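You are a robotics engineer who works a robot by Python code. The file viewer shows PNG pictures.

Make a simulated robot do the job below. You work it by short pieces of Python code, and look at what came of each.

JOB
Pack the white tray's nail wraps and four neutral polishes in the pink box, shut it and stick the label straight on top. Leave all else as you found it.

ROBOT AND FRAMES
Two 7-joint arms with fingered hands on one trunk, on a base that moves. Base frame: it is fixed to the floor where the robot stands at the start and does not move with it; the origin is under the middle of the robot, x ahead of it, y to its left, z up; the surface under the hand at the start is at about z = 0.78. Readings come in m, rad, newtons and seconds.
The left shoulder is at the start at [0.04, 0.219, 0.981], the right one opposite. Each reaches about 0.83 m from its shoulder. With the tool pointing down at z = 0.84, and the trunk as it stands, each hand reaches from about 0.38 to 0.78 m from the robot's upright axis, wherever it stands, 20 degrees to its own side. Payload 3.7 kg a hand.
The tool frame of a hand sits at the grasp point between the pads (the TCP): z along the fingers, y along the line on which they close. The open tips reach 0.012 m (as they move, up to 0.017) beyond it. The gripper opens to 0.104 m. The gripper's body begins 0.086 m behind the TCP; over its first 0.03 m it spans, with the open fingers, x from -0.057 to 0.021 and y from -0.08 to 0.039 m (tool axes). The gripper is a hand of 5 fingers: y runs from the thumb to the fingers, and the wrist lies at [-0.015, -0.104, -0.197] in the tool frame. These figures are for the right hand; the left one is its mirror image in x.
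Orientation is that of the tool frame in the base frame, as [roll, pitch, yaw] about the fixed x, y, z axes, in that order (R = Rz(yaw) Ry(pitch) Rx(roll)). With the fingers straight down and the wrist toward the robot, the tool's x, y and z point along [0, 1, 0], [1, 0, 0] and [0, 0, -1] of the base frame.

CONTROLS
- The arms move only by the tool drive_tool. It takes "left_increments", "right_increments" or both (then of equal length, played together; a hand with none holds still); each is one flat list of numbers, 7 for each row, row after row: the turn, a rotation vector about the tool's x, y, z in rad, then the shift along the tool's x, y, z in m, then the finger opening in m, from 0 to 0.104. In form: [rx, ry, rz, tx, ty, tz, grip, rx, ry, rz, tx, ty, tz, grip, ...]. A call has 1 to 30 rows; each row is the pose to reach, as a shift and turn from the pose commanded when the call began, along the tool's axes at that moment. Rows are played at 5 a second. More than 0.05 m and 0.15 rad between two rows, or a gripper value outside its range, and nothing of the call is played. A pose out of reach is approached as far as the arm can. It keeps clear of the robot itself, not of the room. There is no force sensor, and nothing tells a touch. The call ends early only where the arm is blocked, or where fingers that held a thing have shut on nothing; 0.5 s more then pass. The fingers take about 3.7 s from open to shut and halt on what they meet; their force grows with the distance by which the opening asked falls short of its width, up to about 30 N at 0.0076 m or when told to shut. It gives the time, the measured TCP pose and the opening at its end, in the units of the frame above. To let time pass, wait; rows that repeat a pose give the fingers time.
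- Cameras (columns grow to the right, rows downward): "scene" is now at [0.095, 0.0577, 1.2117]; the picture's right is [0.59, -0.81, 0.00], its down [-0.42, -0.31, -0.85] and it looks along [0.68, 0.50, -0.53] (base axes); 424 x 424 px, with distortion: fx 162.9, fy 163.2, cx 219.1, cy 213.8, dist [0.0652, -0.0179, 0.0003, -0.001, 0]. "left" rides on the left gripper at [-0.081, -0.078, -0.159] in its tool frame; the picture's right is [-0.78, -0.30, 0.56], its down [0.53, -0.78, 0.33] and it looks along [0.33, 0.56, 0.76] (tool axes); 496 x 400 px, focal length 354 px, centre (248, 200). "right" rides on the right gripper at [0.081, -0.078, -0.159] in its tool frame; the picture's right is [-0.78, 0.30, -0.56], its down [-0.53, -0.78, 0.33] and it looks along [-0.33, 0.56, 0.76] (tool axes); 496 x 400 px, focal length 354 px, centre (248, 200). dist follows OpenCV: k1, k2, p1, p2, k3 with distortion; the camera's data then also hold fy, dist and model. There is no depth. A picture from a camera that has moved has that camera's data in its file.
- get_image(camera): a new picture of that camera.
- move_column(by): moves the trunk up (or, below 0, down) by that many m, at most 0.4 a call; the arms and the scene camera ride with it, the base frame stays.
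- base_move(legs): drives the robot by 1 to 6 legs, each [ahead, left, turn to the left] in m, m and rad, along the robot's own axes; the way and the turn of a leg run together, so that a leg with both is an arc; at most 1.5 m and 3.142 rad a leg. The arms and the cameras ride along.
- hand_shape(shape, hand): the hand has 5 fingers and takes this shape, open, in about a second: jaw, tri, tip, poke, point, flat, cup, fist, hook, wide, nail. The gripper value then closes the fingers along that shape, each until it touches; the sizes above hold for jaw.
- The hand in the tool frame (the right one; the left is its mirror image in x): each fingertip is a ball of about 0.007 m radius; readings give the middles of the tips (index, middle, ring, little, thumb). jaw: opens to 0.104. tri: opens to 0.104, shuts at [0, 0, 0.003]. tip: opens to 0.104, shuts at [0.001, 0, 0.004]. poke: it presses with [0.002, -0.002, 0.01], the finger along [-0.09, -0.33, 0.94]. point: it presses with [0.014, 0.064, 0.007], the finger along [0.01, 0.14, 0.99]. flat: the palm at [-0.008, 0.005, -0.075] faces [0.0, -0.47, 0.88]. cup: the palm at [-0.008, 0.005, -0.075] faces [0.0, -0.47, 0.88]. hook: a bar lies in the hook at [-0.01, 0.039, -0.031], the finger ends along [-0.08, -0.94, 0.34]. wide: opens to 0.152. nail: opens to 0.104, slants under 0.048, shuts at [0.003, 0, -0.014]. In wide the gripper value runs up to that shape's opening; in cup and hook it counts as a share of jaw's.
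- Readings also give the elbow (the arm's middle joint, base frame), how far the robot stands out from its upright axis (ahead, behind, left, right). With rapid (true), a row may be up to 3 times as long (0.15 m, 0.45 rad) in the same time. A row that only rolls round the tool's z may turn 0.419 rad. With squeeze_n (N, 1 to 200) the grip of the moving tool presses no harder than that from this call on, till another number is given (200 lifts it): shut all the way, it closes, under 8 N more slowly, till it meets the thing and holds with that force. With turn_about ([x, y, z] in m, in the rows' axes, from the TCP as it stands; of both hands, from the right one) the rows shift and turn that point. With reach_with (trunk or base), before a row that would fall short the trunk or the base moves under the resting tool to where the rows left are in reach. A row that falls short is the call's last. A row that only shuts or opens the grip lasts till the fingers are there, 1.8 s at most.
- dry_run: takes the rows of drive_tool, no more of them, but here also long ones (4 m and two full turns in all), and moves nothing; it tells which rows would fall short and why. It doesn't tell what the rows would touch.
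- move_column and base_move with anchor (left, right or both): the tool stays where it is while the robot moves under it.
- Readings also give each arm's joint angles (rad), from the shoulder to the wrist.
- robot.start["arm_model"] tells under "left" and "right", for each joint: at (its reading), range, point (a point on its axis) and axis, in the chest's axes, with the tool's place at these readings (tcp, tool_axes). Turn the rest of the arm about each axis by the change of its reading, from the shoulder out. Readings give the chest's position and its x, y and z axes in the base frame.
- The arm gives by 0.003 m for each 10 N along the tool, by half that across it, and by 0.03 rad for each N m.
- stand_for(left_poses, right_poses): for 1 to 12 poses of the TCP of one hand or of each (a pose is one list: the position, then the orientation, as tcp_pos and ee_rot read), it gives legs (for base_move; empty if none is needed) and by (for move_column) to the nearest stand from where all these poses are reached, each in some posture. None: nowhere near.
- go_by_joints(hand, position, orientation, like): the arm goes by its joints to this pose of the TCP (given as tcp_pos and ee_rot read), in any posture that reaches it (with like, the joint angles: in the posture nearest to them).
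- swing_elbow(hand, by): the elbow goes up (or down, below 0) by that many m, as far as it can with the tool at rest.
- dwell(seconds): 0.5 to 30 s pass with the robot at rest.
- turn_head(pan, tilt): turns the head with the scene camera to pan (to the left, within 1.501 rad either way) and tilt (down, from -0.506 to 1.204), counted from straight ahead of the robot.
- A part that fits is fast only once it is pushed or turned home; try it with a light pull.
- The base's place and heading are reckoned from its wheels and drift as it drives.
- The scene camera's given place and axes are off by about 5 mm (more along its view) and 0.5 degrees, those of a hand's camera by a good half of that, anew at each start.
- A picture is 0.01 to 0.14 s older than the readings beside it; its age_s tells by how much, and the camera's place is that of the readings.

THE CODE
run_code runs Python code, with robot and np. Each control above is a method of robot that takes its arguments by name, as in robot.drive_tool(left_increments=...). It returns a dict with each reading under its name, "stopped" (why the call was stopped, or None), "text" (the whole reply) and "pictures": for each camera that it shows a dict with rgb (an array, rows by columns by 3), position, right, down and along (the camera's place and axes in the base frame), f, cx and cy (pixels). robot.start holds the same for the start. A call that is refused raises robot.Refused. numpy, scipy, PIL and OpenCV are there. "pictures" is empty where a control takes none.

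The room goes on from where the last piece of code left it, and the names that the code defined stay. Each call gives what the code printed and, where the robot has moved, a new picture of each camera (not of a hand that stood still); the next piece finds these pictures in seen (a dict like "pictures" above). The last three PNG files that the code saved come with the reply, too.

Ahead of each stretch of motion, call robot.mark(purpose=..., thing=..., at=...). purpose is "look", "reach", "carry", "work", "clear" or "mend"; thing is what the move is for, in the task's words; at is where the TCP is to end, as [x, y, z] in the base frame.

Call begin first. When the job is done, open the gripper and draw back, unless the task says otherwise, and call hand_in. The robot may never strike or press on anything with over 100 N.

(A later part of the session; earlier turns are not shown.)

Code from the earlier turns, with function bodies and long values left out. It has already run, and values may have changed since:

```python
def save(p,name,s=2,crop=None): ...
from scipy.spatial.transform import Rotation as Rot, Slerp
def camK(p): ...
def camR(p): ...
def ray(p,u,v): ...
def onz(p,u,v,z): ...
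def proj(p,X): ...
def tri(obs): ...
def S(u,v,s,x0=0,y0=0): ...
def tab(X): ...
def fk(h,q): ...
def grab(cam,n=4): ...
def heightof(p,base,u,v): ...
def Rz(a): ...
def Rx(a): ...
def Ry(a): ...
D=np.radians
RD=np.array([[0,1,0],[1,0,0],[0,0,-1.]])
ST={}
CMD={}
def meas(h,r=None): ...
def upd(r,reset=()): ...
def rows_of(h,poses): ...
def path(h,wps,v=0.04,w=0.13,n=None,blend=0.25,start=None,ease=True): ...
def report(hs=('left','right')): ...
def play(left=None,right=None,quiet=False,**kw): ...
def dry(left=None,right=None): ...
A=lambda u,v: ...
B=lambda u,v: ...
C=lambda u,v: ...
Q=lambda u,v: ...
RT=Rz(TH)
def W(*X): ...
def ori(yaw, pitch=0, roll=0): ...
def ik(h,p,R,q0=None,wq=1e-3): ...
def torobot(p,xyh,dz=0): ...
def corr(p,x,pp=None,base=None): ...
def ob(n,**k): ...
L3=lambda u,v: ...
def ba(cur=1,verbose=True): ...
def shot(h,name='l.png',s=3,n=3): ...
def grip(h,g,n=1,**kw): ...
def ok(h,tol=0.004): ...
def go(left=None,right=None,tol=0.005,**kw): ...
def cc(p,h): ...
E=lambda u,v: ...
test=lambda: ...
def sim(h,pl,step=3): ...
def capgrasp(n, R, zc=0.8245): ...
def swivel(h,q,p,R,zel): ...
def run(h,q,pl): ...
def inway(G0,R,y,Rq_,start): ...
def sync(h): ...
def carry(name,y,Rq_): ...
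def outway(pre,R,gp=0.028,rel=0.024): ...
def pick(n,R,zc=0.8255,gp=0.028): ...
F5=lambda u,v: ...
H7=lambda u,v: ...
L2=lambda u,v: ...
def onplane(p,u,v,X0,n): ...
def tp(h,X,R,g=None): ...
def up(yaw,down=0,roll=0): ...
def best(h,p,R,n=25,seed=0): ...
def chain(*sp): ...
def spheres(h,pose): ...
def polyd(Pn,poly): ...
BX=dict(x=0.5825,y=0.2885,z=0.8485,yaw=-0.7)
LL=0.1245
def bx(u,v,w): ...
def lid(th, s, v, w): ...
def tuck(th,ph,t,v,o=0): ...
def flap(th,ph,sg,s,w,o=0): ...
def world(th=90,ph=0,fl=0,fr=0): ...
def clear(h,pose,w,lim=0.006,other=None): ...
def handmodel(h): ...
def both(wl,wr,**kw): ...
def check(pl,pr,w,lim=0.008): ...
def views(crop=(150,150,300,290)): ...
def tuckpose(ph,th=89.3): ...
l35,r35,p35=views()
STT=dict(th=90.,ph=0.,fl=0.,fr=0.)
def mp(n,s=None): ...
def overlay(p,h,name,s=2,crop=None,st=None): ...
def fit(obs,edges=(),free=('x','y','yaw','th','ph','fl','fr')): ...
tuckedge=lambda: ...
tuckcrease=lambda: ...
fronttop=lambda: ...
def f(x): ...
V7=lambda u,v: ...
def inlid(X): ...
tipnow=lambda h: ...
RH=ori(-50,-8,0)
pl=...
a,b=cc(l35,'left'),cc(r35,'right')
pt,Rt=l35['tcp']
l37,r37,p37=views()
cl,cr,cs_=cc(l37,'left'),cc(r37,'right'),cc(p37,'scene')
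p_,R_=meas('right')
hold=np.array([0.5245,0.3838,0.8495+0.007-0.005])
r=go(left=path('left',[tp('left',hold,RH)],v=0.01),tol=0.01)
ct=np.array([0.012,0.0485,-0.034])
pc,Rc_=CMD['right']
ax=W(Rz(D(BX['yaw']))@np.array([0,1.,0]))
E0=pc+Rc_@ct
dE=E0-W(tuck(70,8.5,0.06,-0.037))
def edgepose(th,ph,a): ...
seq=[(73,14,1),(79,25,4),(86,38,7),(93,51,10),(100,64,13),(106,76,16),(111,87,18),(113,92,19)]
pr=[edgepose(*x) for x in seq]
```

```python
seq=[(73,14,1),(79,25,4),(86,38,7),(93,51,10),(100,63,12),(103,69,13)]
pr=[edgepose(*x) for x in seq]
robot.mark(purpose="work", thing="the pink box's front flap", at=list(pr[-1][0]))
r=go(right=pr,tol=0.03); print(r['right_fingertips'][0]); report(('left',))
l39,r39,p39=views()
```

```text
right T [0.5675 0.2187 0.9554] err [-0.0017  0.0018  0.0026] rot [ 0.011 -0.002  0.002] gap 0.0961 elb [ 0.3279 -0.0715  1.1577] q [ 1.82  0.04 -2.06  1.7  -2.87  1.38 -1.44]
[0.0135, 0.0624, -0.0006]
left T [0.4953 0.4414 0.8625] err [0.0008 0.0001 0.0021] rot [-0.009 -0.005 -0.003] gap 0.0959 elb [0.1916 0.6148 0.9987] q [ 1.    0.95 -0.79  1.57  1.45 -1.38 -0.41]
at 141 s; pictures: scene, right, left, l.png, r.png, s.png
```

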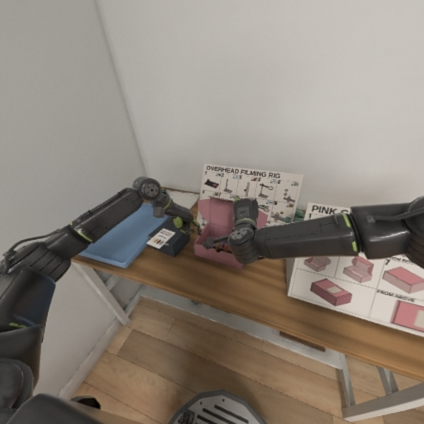

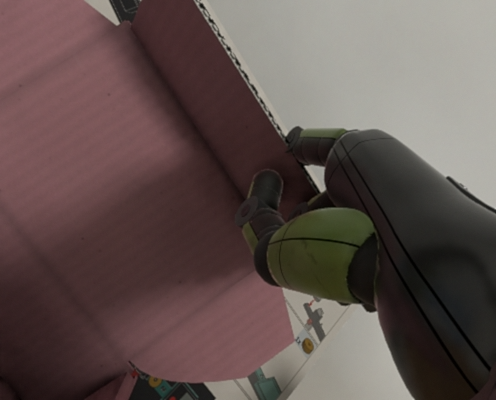

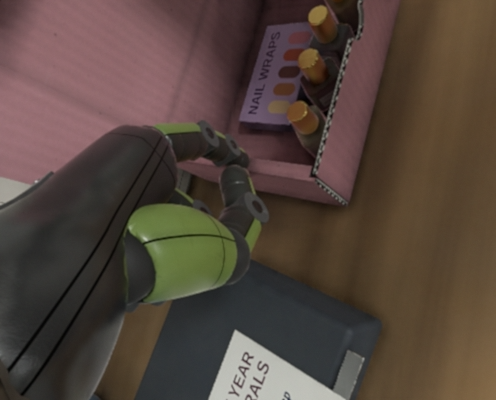

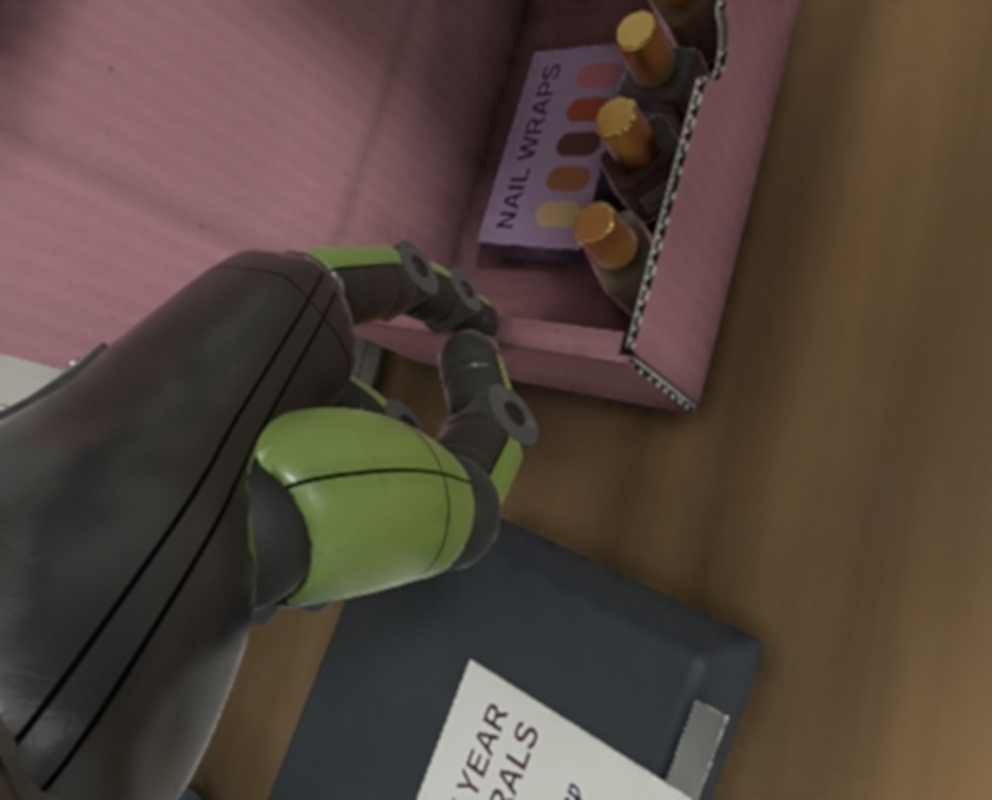

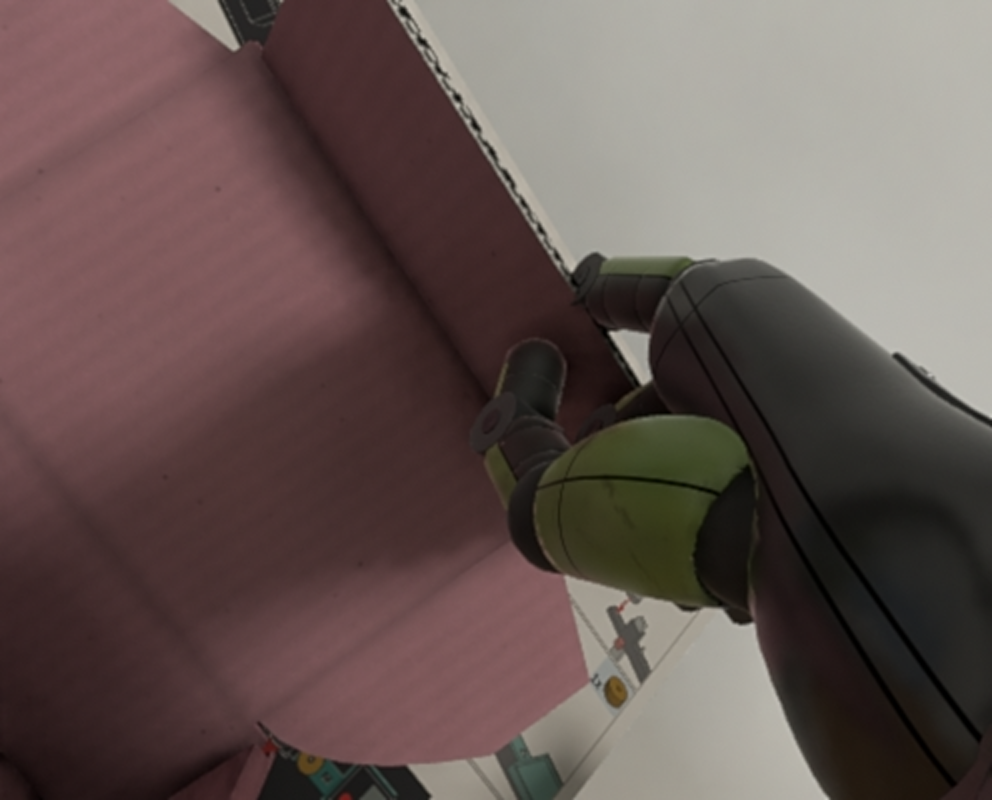

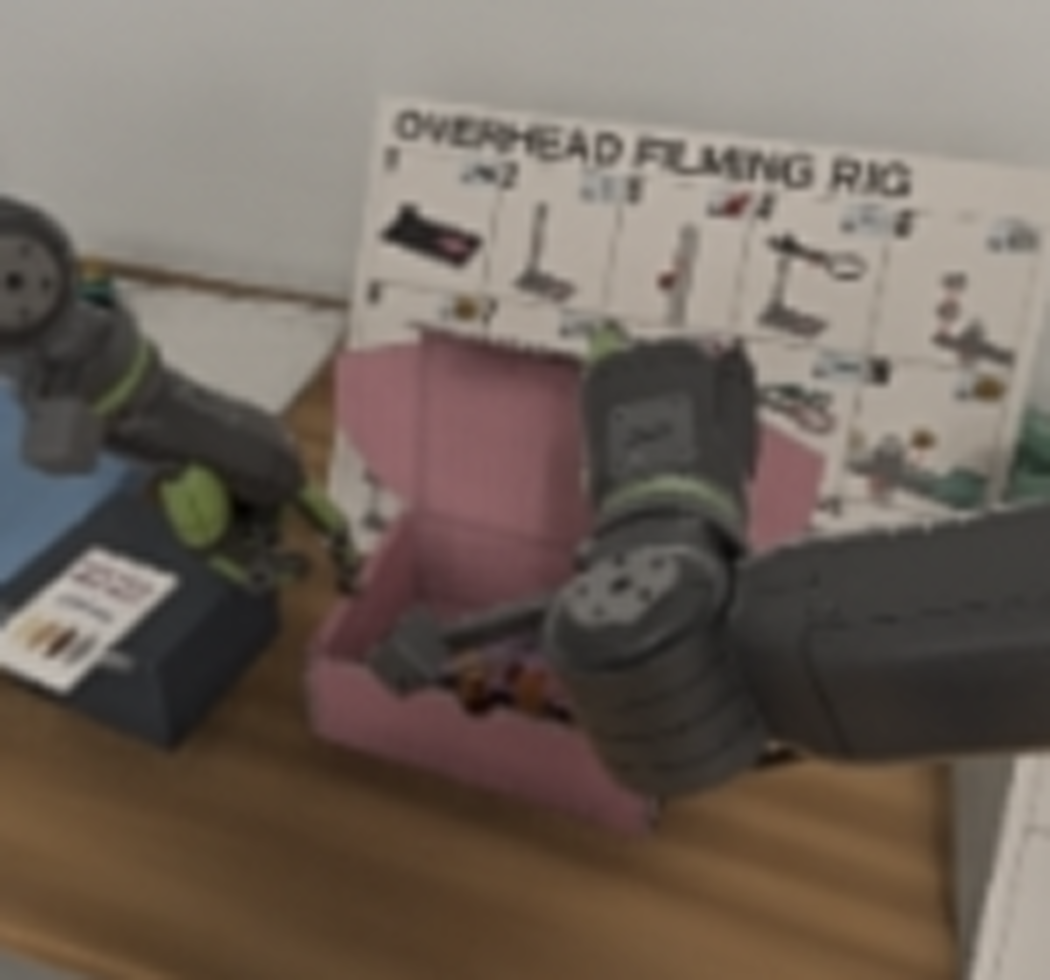

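```python
cl,cr,cs_=cc(l39,'left'),cc(r39,'right'),cc(p39,'scene'); STT.update(th=100,ph=65)
fit([(cr,'BtR',L2(275,755)),(cr,'flapR',L2(591,682)),(cr,'lidL',L2(249,41)),(cl,'notchL',L2(702,78)),(cl,'FtL',L2(626,360)),(cl,'FbL',L2(694,412)),(cs_,'FbL',V7(314,738)),(cs_,'FbR',V7(651,836)),(cs_,'flapL',V7(338,355)),(cs_,'flapR',V7(826,457))],
    [(cr,tuckedge,L2(397,5)),(cr,tuckedge,L2(565,272)),(cs_,tuckedge,V7(510,341))],free=('x','y','yaw','th','ph','fr'))
overlay(r39,'right','r.png')
def intuck(X):
    s,v,w=inlid(X); a=D(STT['ph']); return np.array([(s-LL)*np.cos(a)+w*np.sin(a),v,(s-LL)*np.sin(a)-w*np.cos(a)])
print('right tip t,v,o',intuck(tipnow('right')), tipnow('left'))
```

```text
{'x': 0.6006, 'y': 0.2853, 'yaw': -3.0546, 'th': 97.4384, 'ph': 59.5343, 'fr': -0.8334} res [-2.3  0.9 -3.   1.2 -1.1  0.5 -2.2 -2.5  0.4  0.7 -0.3 -0.4  0.2 -0.7 -0.2 -0.2 -1.2  0.4 -0.2 -0.1  0.3 -0.2 -0.3]
right tip t,v,o [ 0.0191 -0.0316  0.0108] [0.5243 0.384  0.8555]
at 141 s; pictures: r.png
```

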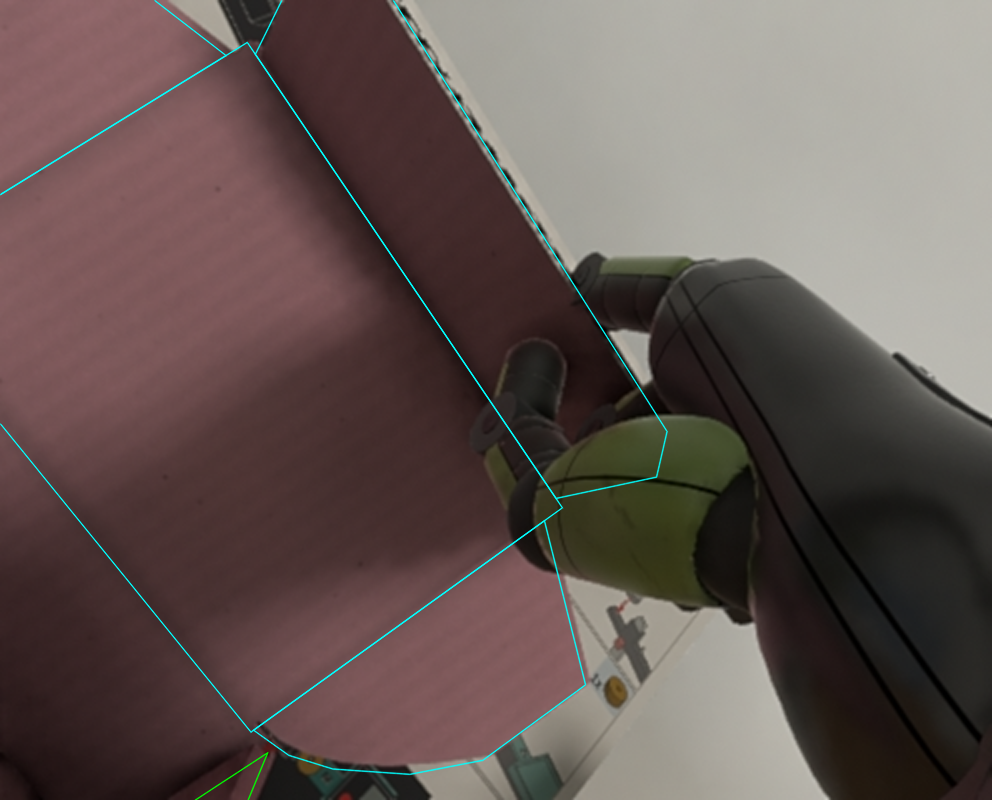

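```python
p_,R_=meas('right'); print([ (R_.T@(W(tuck(STT['th'],STT['ph'],0.06,v))-p_)).round(4) for v in (-0.045,-0.037,-0.03)])
ct=R_.T@(W(tuck(STT['th'],STT['ph'],0.06,-0.037))-p_); pc,Rc_=CMD['right']; ax=W(Rz(D(BX['yaw']))@np.array([0,1.,0]))
dE=pc+Rc_@ct-W(tuck(STT['th'],STT['ph'],0.06,-0.037)); print(tab(dE))
seq=[(100,65,2),(105,74,5),(110,83,8.5),(115,92,12),(119,100,15),(121,104,17)]
pr=[edgepose(*x) for x in seq]
check(None,pr,lambda i:world(seq[i][0],seq[i][1]),0.012); sim('right',pr,2); t=dry(right=pr)
if 'fall short' not in t:
    r=go(right=pr,tol=0.03); print(r['right_fingertips'][0]); report(('left',))
    l40,r40,p40=views()
```

```text
[array([ 0.0035,  0.0429, -0.0392]), array([ 0.0108,  0.0461, -0.0399]), array([ 0.0173,  0.0488, -0.0405])]
[ 0.002  -0.0013 -0.0029]
0 L {'tip-wallL': -4, 'index-wallL': 5} R {'tip-lid': 9, 'tip-tuck': 1, 'index-tuck': -9, 'thumb-tuck': 7, 'curl-tuck': 10}
1 L {'tip-wallL': -4, 'index-wallL': 5} R {'tip-lid': 9, 'tip-tuck': 0, 'index-tuck': -9, 'thumb-tuck': 8, 'curl-tuck': 10}
2 L {'tip-wallL': -4, 'index-wallL': 5} R {'tip-lid': 8, 'tip-tuck': 0, 'index-tuck': -9, 'thumb-tuck': 8, 'curl-tuck': 10}
3 L {'tip-wallL': -4, 'index-wallL': 5} R {'tip-lid': 8, 'tip-tuck': -1, 'index-tuck': -10, 'thumb-tuck': 8, 'curl-tuck': 10}
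4 L {'tip-wallL': -4, 'index-wallL': 5} R {'tip-lid': 8, 'tip-tuck': -2, 'index-tuck': -9, 'thumb-tuck': 9, 'curl-tuck': 11}
5 L {'tip-wallL': -4, 'index-wallL': 5} R {'tip-lid': 8, 'tip-tuck': -2, 'index-tuck': -9, 'thumb-tuck': 9, 'curl-tuck': 11}
[0.575 0.217 0.95 ] [ 1.92 -0.05 -2.23  1.67 -2.81  1.34 -1.28] 0.0 elb [ 0.32  -0.04   1.188] wr [0.362 0.192 1.013] cam [0.394 0.285 0.971]
[0.597 0.215 0.938] [ 1.97 -0.22 -2.47  1.57 -2.81  1.32 -1.03] 0.0 elb [0.308 0.009 1.195] wr [0.378 0.191 0.976] cam [0.415 0.284 0.938]
[0.618 0.214 0.923] [ 1.88 -0.28 -2.52  1.43 -2.81  1.37 -1.04] 0.0148 elb [0.311 0.027 1.168] wr [0.394 0.205 0.95 ] cam [0.436 0.282 0.903]
[0.623 0.214 0.92 ] [ 1.86 -0.29 -2.52  1.39 -2.81  1.38 -1.06] 0.0206 elb [0.312 0.03  1.16 ] wr [0.397 0.211 0.944] cam [0.442 0.282 0.893]
right hand would fall short: row 5, 6 (row 5: joint 3, 5 at its end (1 is at the shoulder); short by 0.005 m and 0.017 rad; another posture of the arm reaches the last pose; with reach_with the robot looks for a place from which the rows are in reach)
right fingertips at the last pose, as now bent (base frame): [[0.578, 0.388, 0.965], [0.507, 0.333, 0.943], [0.505, 0.318, 0.948], [0.504, 0.307, 0.955], [0.541, 0.376, 0.949]]
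at 141 s; pictures: scene
```

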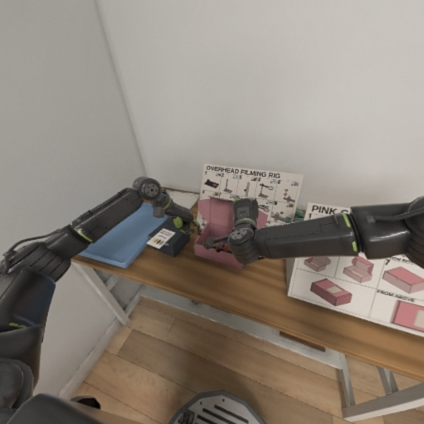

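```python
seq=[(100,65,2),(105,74,4.5),(110,82,7),(114,89,9)]
pr=[edgepose(*x) for x in seq]; Rk=pr[-1][1]
for th,ph,t_ in [(116,98,0.0185),(115,107,0.017),(114,112,0.016)]:
    pr.append((W(tuck(th,ph,t_,-0.0316,0.0083))+dE-Rk@np.array(ST['right_fingertips'][0]),Rk,0.104)); seq.append((th,ph,0))
print([tab(x[0]) for x in pr])
robot.mark(purpose="work", thing="the pink box's front flap", at=list(pr[-1][0]))
r=go(right=pr,tol=0.03); print(r['right_fingertips'][0]); report(('left',))
l40,r40,p40=views()
```

```text
[array([0.5748, 0.2165, 0.9496]), array([0.5854, 0.216 , 0.944 ]), array([0.5965, 0.2154, 0.9383]), array([0.605 , 0.2149, 0.9325]), array([0.6072, 0.215 , 0.9295]), array([0.6046, 0.2152, 0.9274]), array([0.6026, 0.2153, 0.9266])]
right T [0.6031 0.2161 0.9294] err [0.0005 0.0009 0.0028] rot [ 0.008 -0.01   0.002] gap 0.0 elb [0.3142 0.0029 1.1822] q [ 1.92 -0.2  -2.45  1.54 -2.87  1.35 -1.05]
[0.0136, 0.0668, -0.0026]
left T [0.4951 0.4405 0.8643] err [ 0.0006 -0.0008  0.0039] rot [-0.01  -0.007 -0.002] gap 0.0959 elb [0.1911 0.614  1.0041] q [ 1.02  0.96 -0.82  1.57  1.46 -1.37 -0.41]
at 143 s; pictures: scene, right, l.png, r.png, s.png
```

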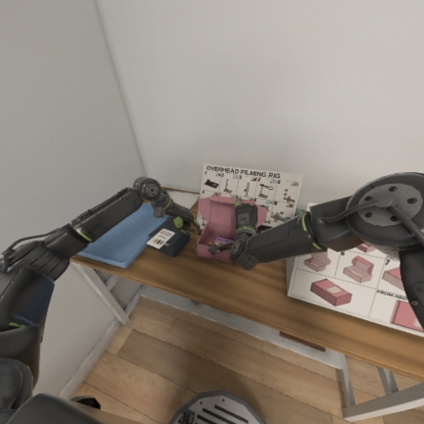

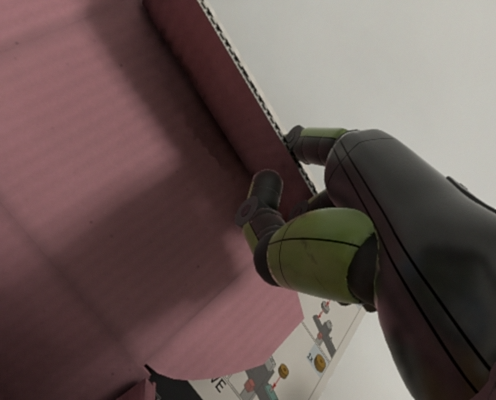

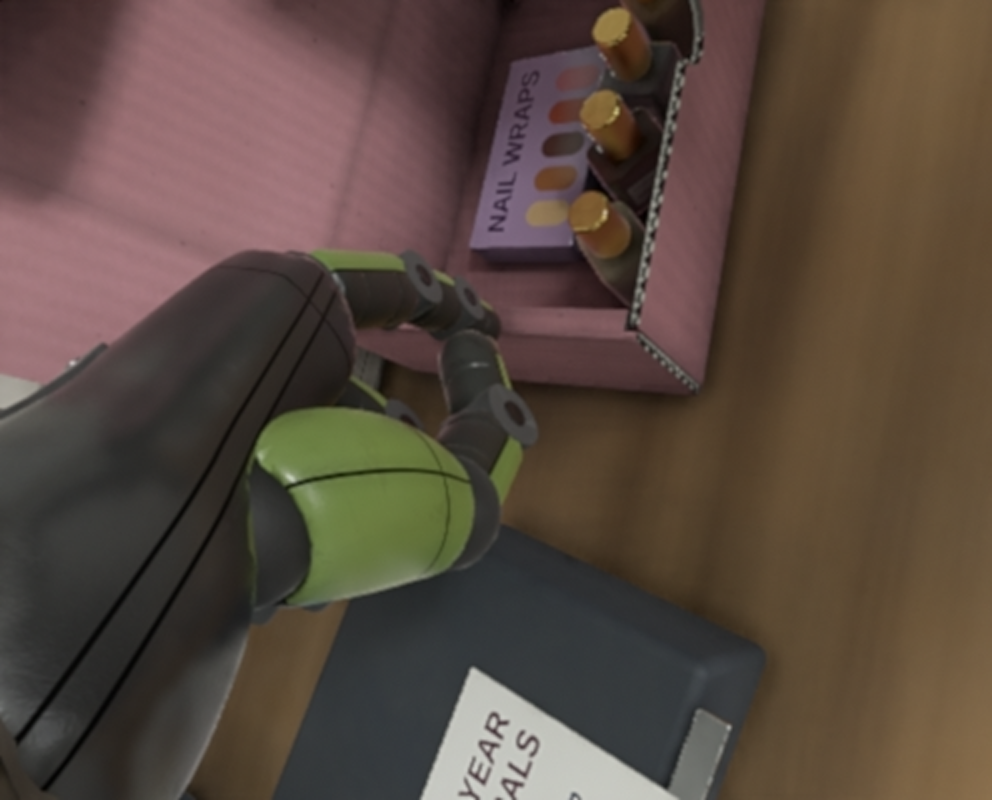

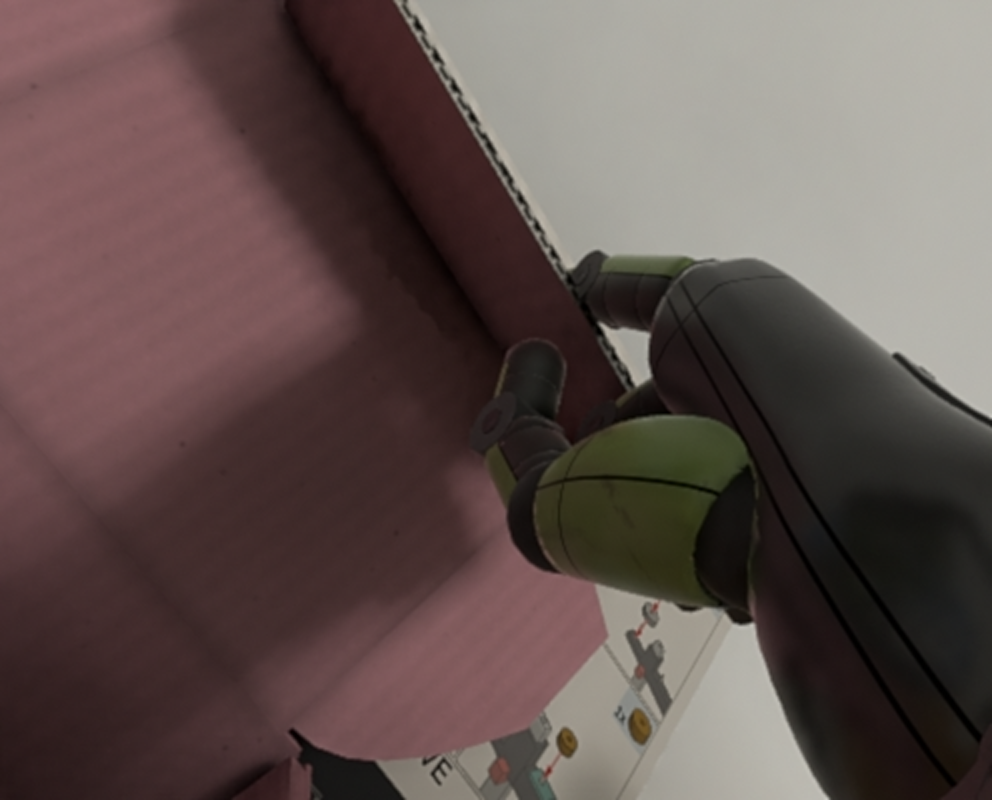

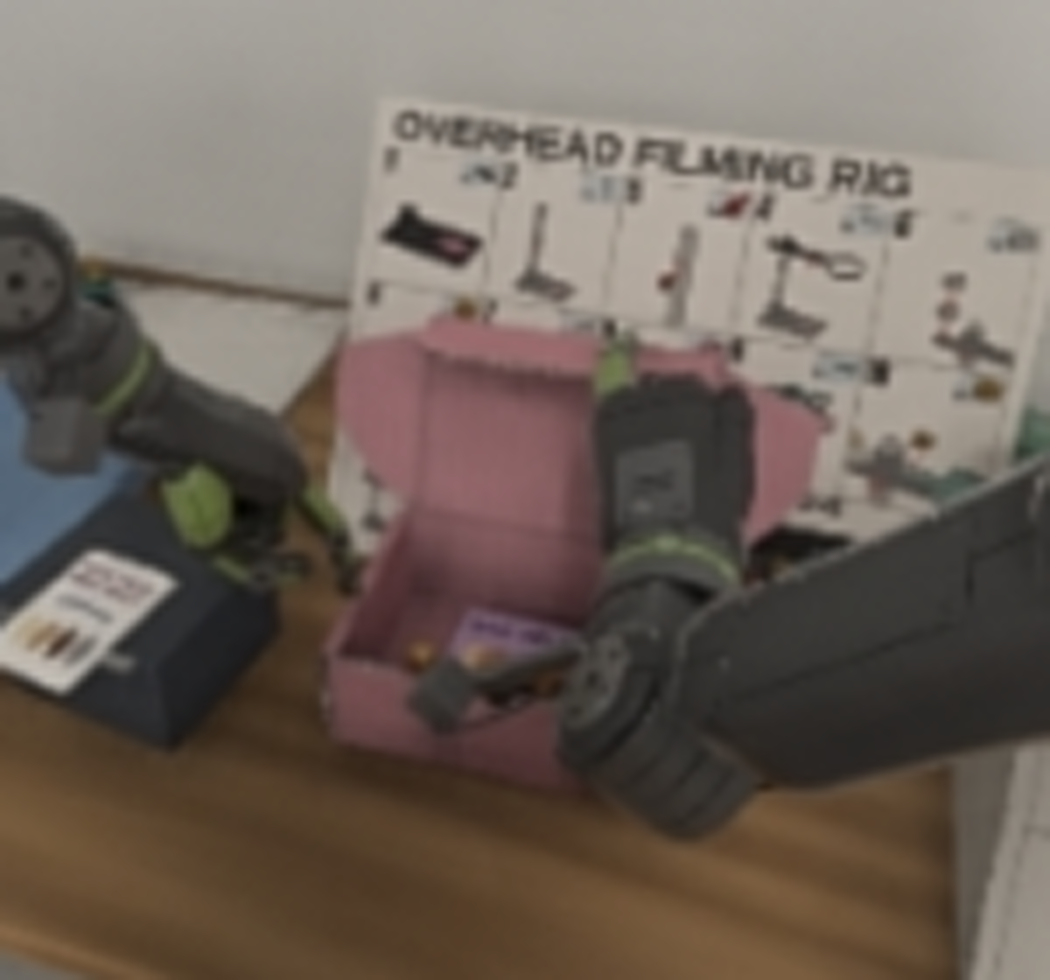

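```python
cl,cr,cs_=cc(l40,'left'),cc(r40,'right'),cc(p40,'scene'); STT.update(th=110,ph=90)
fit([(cr,'BtR',L2(313,768)),(cr,'flapR',L2(607,637)),(cl,'notchL',L2(681,62)),(cl,'FtL',L2(632,338)),(cl,'FbL',L2(697,393)),(cs_,'FbL',V7(333,740)),(cs_,'FtL',V7(327,648)),(cs_,'flapL',V7(345,343)),(cs_,'flapR',V7(820,408))],
    [(cr,tuckedge,L2(404,5)),(cr,tuckedge,L2(562,272)),(cs_,tuckedge,V7(510,367)),(cr,tuckcrease,L2(400,200)),(cs_,tuckcrease,V7(510,325))],free=('x','y','yaw','th','ph'))
overlay(p40,'scene','s.png',7,(150,150,300,290))
print('right tip t,v,o',intuck(tipnow('right')), tipnow('left'), 'back corners',bx(0.002,-0.099,0),bx(0.002,0.099,0))
```

```text
{'x': 0.6126, 'y': 0.2875, 'yaw': 1.9698, 'th': 107.3771, 'ph': 93.4997} res [-4.9  0.7 -3.2  3.3 -1.6 -1.5  0.1  0.1 -0.   0.1 -0.2 -1.  -0.9  0.6 -1.7  0.8  0.   1.5 -0.   0.1 -0.7 -1.   0.4]
right tip t,v,o [ 0.0162 -0.0352  0.0049] [0.5258 0.3843 0.8563] back corners [0.618  0.1887 0.8485] [0.6112 0.3866 0.8485]
at 143 s; pictures: s.png
```

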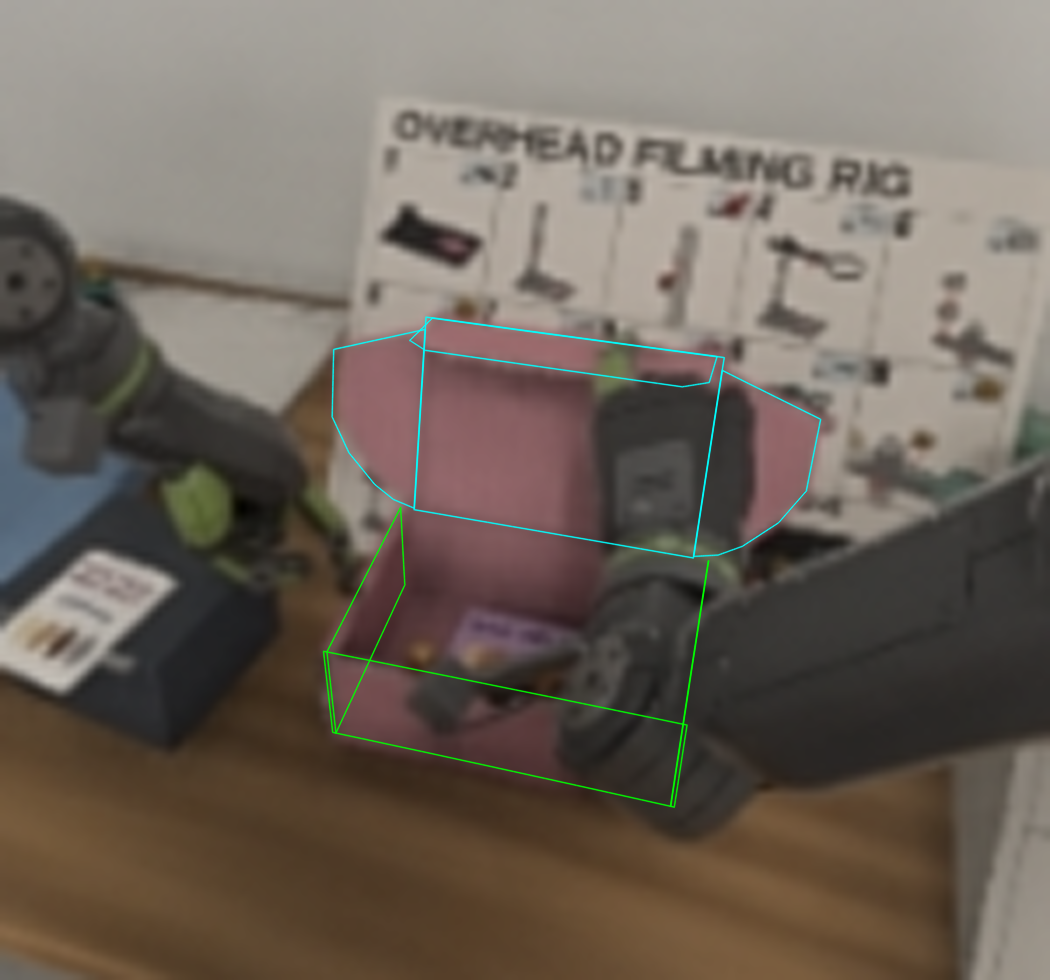

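```python
print(tipnow('right'))
pr=path('right',[tp('right',(0.622,0.252,0.993),ori(10,47,-4)),tp('right',(0.603,0.255,1.012),ori(12,35,0))],v=0.012,w=0.09)
print(Rot.from_matrix(RT.T@CMD['right'][1]@RD.T).as_euler('ZYX',degrees=True))
Rk=CMD['right'][1]
pr=path('right',[tp('right',(0.622,0.252,0.993),Rot.from_rotvec(D(12)*ax).as_matrix()@Rk),tp('right',(0.603,0.254,1.012),Rot.from_rotvec(D(24)*ax).as_matrix()@Rk)],v=0.012,w=0.09)
robot.mark(purpose="reach", thing="the pink box's front flap", at=list(pr[-1][0]))
r=go(right=pr,tol=0.03); print(r['right_fingertips'][0]); report(('left',))
l41,r41,p41=views()
```

```text
[0.6364 0.2532 0.976 ]
[ 33.0061 -48.056  -34.3347]
right T [0.5545 0.2175 0.9866] err [ 0.0004 -0.0011  0.    ] rot [-0.006 -0.002 -0.001] gap 0.0958 elb [ 0.3034 -0.0672  1.233 ] q [ 2.06  0.04 -2.06  1.68 -2.38  1.14 -1.55]
[0.0134, 0.0624, -0.0001]
left T [0.4959 0.4407 0.863 ] err [ 0.0014 -0.0007  0.0026] rot [-0.013 -0.012  0.003] gap 0.0 elb [0.1932 0.6172 1.0019] q [ 1.02  0.96 -0.82  1.57  1.47 -1.37 -0.41]
at 145 s; pictures: scene, right, left, l.png, r.png, s.png
```

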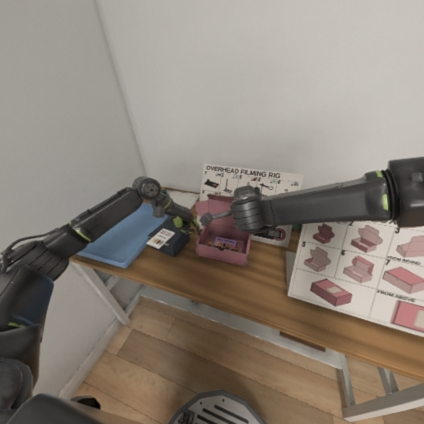

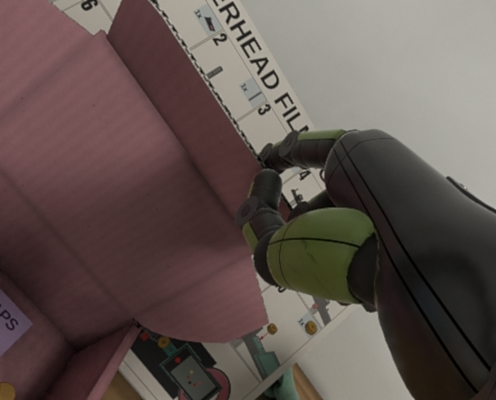

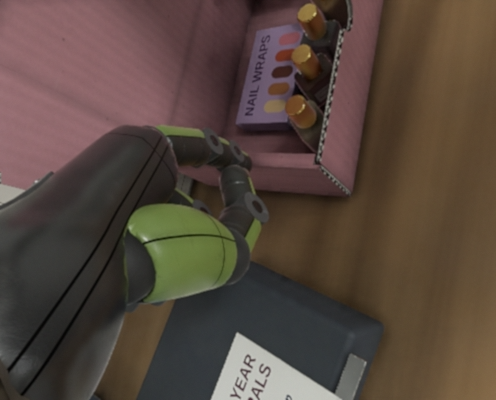

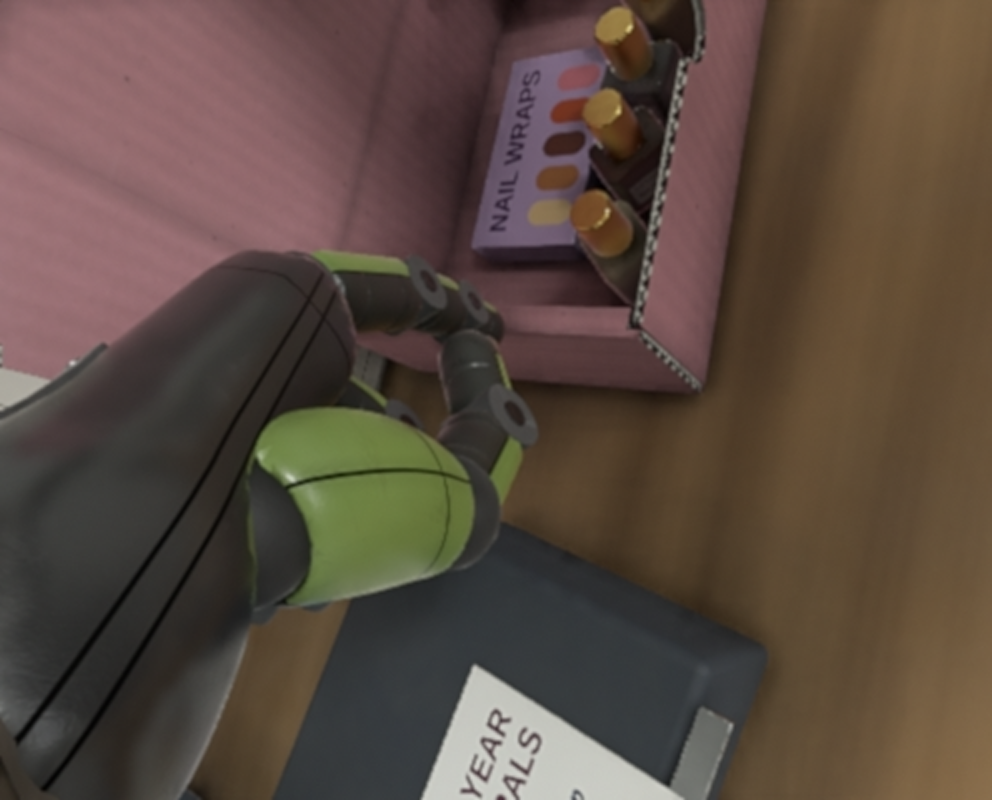

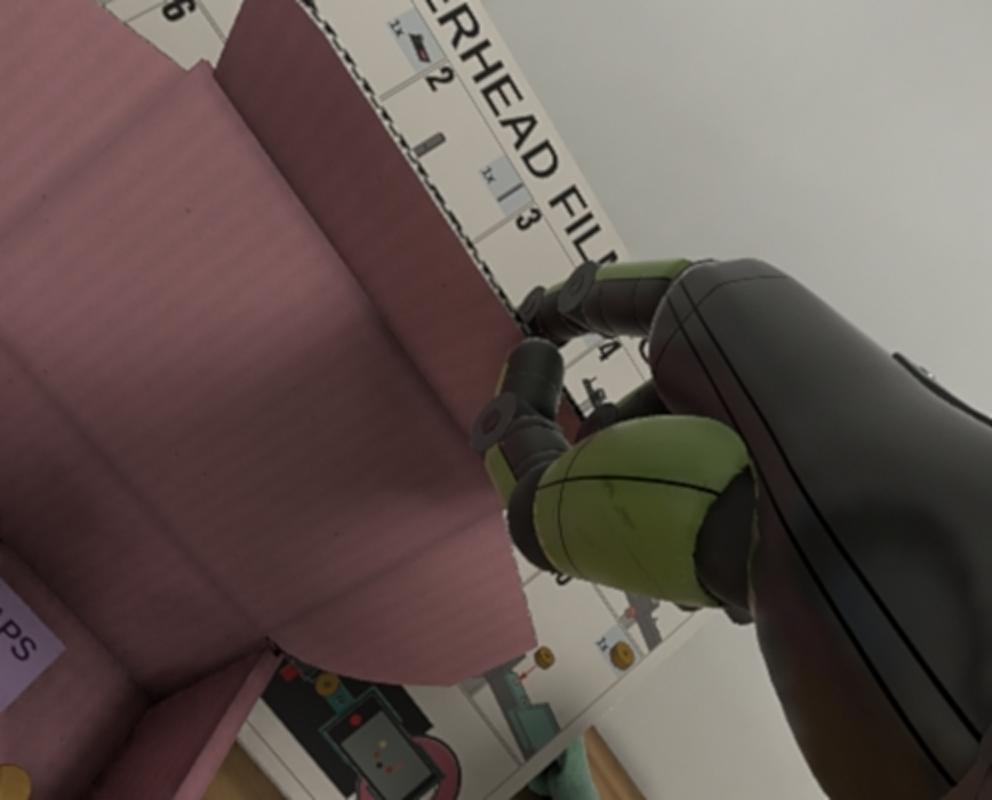

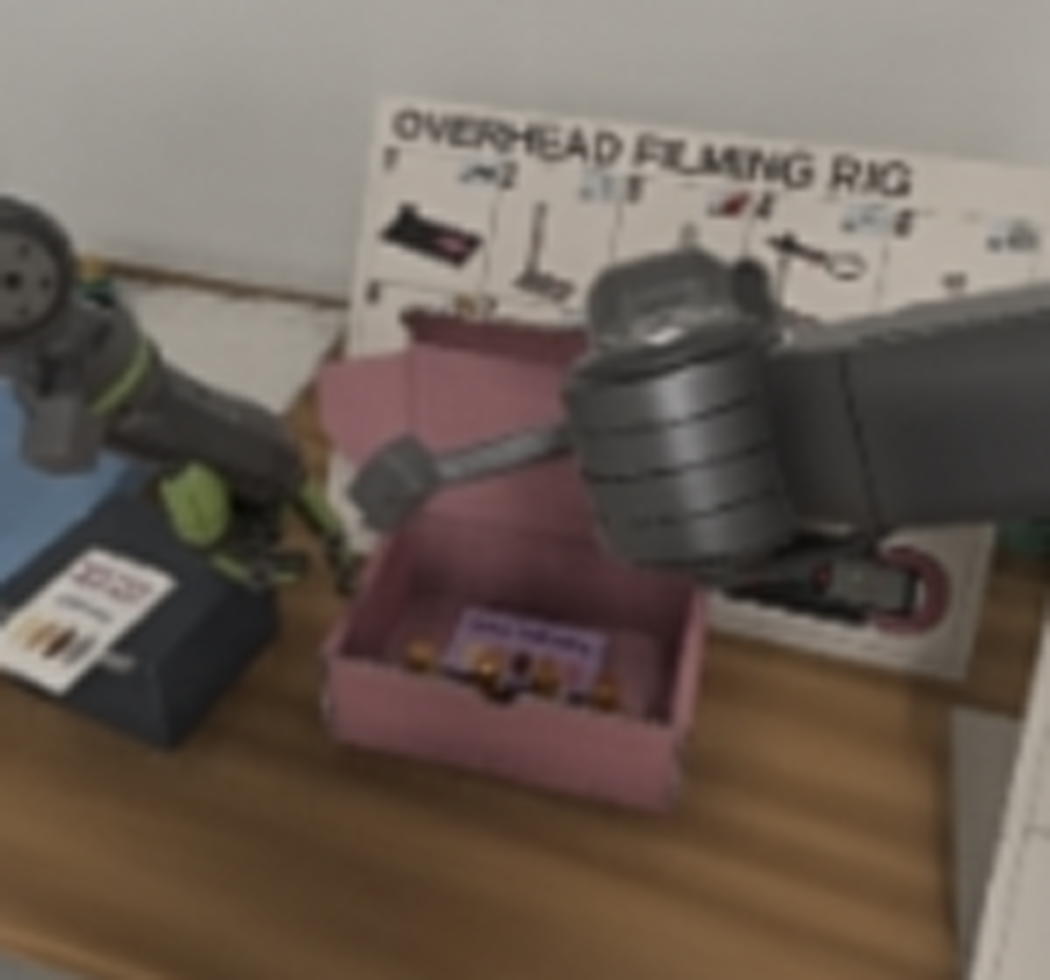

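```python
cl,cr,cs_=cc(l41,'left'),cc(r41,'right'),cc(p41,'scene'); STT.update(th=90,ph=40)
fit([(cr,'BtR',L2(282,660)),(cr,'flapR',L2(538,646)),(cr,'lidL',L2(203,58)),(cl,'notchL',L2(682,62)),(cl,'FtL',L2(635,335)),(cl,'FbL',L2(699,392)),(cs_,'FbL',V7(333,740)),(cs_,'FtL',V7(327,648)),(cs_,'FtR',V7(690,728)),(cs_,'FbR',V7(676,810)),(cs_,'flapL',V7(318,365))],
    [(cr,tuckedge,L2(335,45)),(cr,tuckedge,L2(505,300)),(cs_,tuckedge,V7(510,320)),(cr,tuckcrease,L2(372,300)),(cs_,tuckcrease,V7(510,357))],free=('x','y','yaw','th','ph'))
overlay(p41,'scene','s.png',7,(150,150,300,290)); overlay(r41,'right','r.png')
print('right tip t,v,o',intuck(tipnow('right')), tipnow('right'))
```

```text
{'x': 0.6109, 'y': 0.2871, 'yaw': 1.5507, 'th': 91.2068, 'ph': 40.2296} res [-1.8 -1.  -1.9 -0.3 -0.1  3.1  0.1 -2.7 -0.4  0.6 -0.2  0.  -0.5 -0.9 -1.2  0.7 -0.6  0.2 -0.7  0.1 -0.3  0.1 -0.5  0.6 -0.8  0.8 -0.6]
right tip t,v,o [ 0.0375 -0.035   0.0147] [0.6022 0.2519 1.0114]
at 145 s; pictures: s.png, r.png
```

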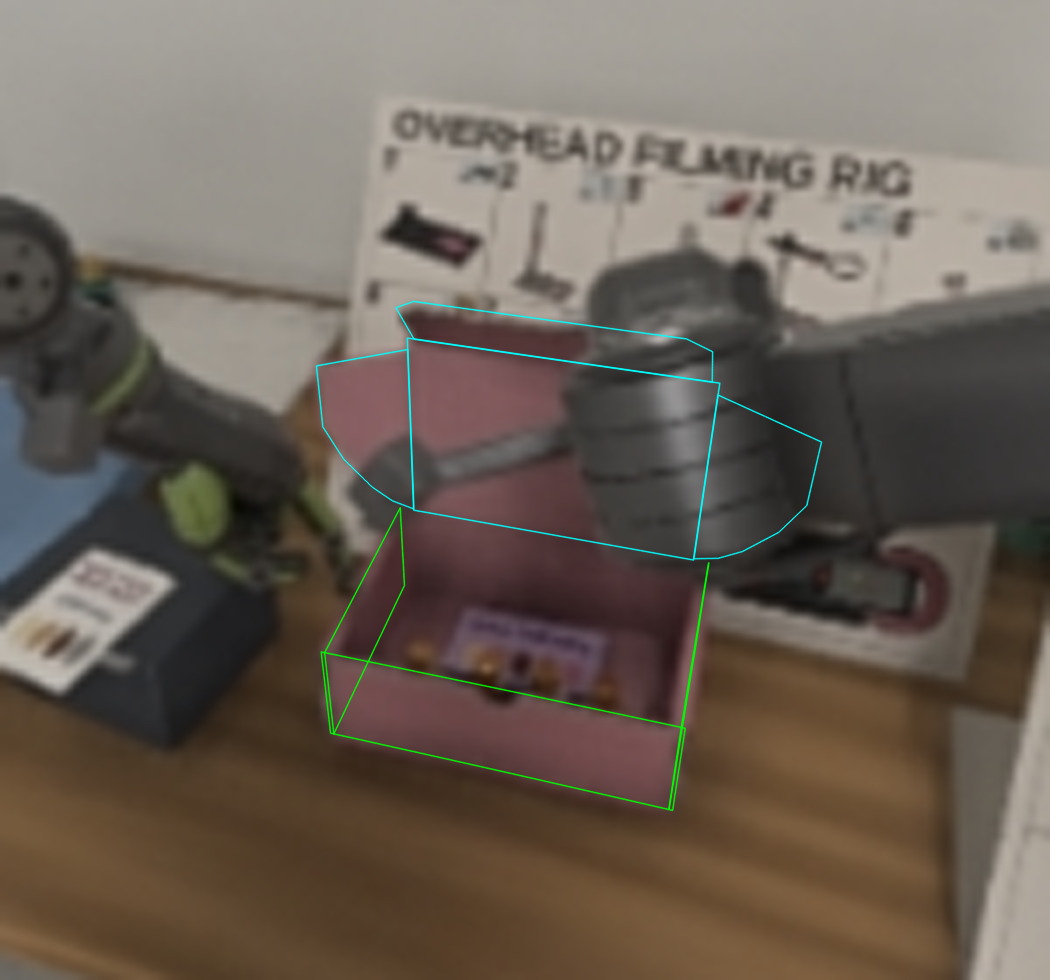

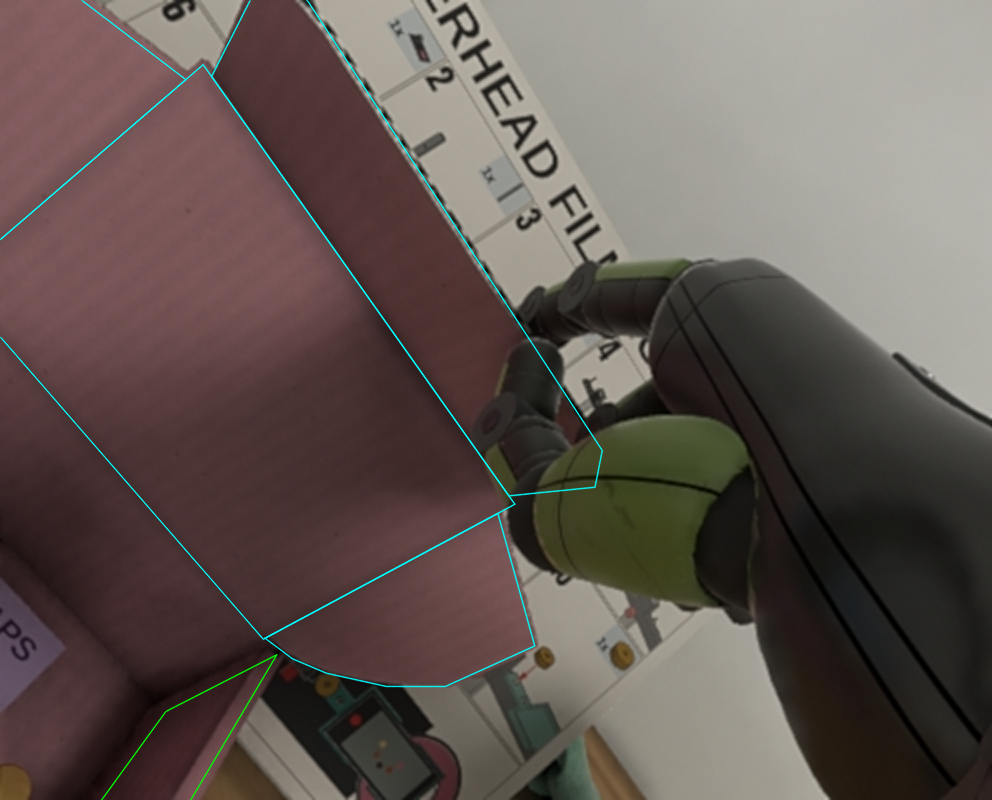

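```python
Rk=CMD['right'][1]
def tk(th,ph,t0=0.049,o=0.0075):
    tilt=ph-(th-90); return tp('right',tuck(th,ph,t0-0.0075*D(max(0,tilt-55)),-0.03,o),Rk)
seq=[(91,42),(86,45),(78,52),(74,63),(75,76),(80,90),(85,103),(90,116),(94,128),(97,138),(98,142)]
pr=[tk(91,42,o=0.012)]+[tk(*x) for x in seq[1:]]
check(None,pr,lambda i:world(*seq[i]),0.004)
robot.mark(purpose="work", thing="the pink box's front flap", at=list(pr[-1][0]))
r=go(right=pr,tol=0.03); print(r['right_fingertips'][0]); report(('left',))
l42,r42,p42=views()
```

```text
0 L {'tip-wallL': -5} R {'tip-tuck': 3, 'index-tuck': 2}
1 L {'tip-wallL': -5} R {'tip-tuck': -1, 'index-tuck': -1}
2 L {'tip-wallL': -5} R {'tip-tuck': -1, 'index-tuck': 1}
3 L {'tip-wallL': -5} R {'tip-tuck': -1}
4 L {'tip-wallL': -5} R {'tip-tuck': -1}
5 L {'tip-wallL': -5} R {'tip-tuck': -1}
6 L {'tip-wallL': -5} R {'tip-tuck': -1}
7 L {'tip-wallL': -5} R {'tip-tuck': -1}
8 L {'tip-wallL': -5} R {'tip-tuck': -1}
9 L {'tip-wallL': -5} R {'tip-tuck': -1}
10 L {'tip-wallL': -5} R {'tip-tuck': -1}
right T [0.5462 0.22   0.9255] err [-0.0009 -0.0013  0.0006] rot [ 0.001 -0.005 -0.001] gap 0.0 elb [ 0.3177 -0.0559  1.196 ] q [ 1.96 -0.   -2.13  1.7  -2.52  1.18 -1.41]
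[0.0143, 0.063, 0.0005]
left T [0.4953 0.4404 0.8627] err [ 0.0008 -0.0009  0.0023] rot [-0.011 -0.009 -0.002] gap 0.0961 elb [0.1908 0.6136 1.    ] q [ 1.02  0.96 -0.82  1.57  1.46 -1.37 -0.41]
at 148 s; pictures: scene, right, left, l.png, r.png, s.png
```

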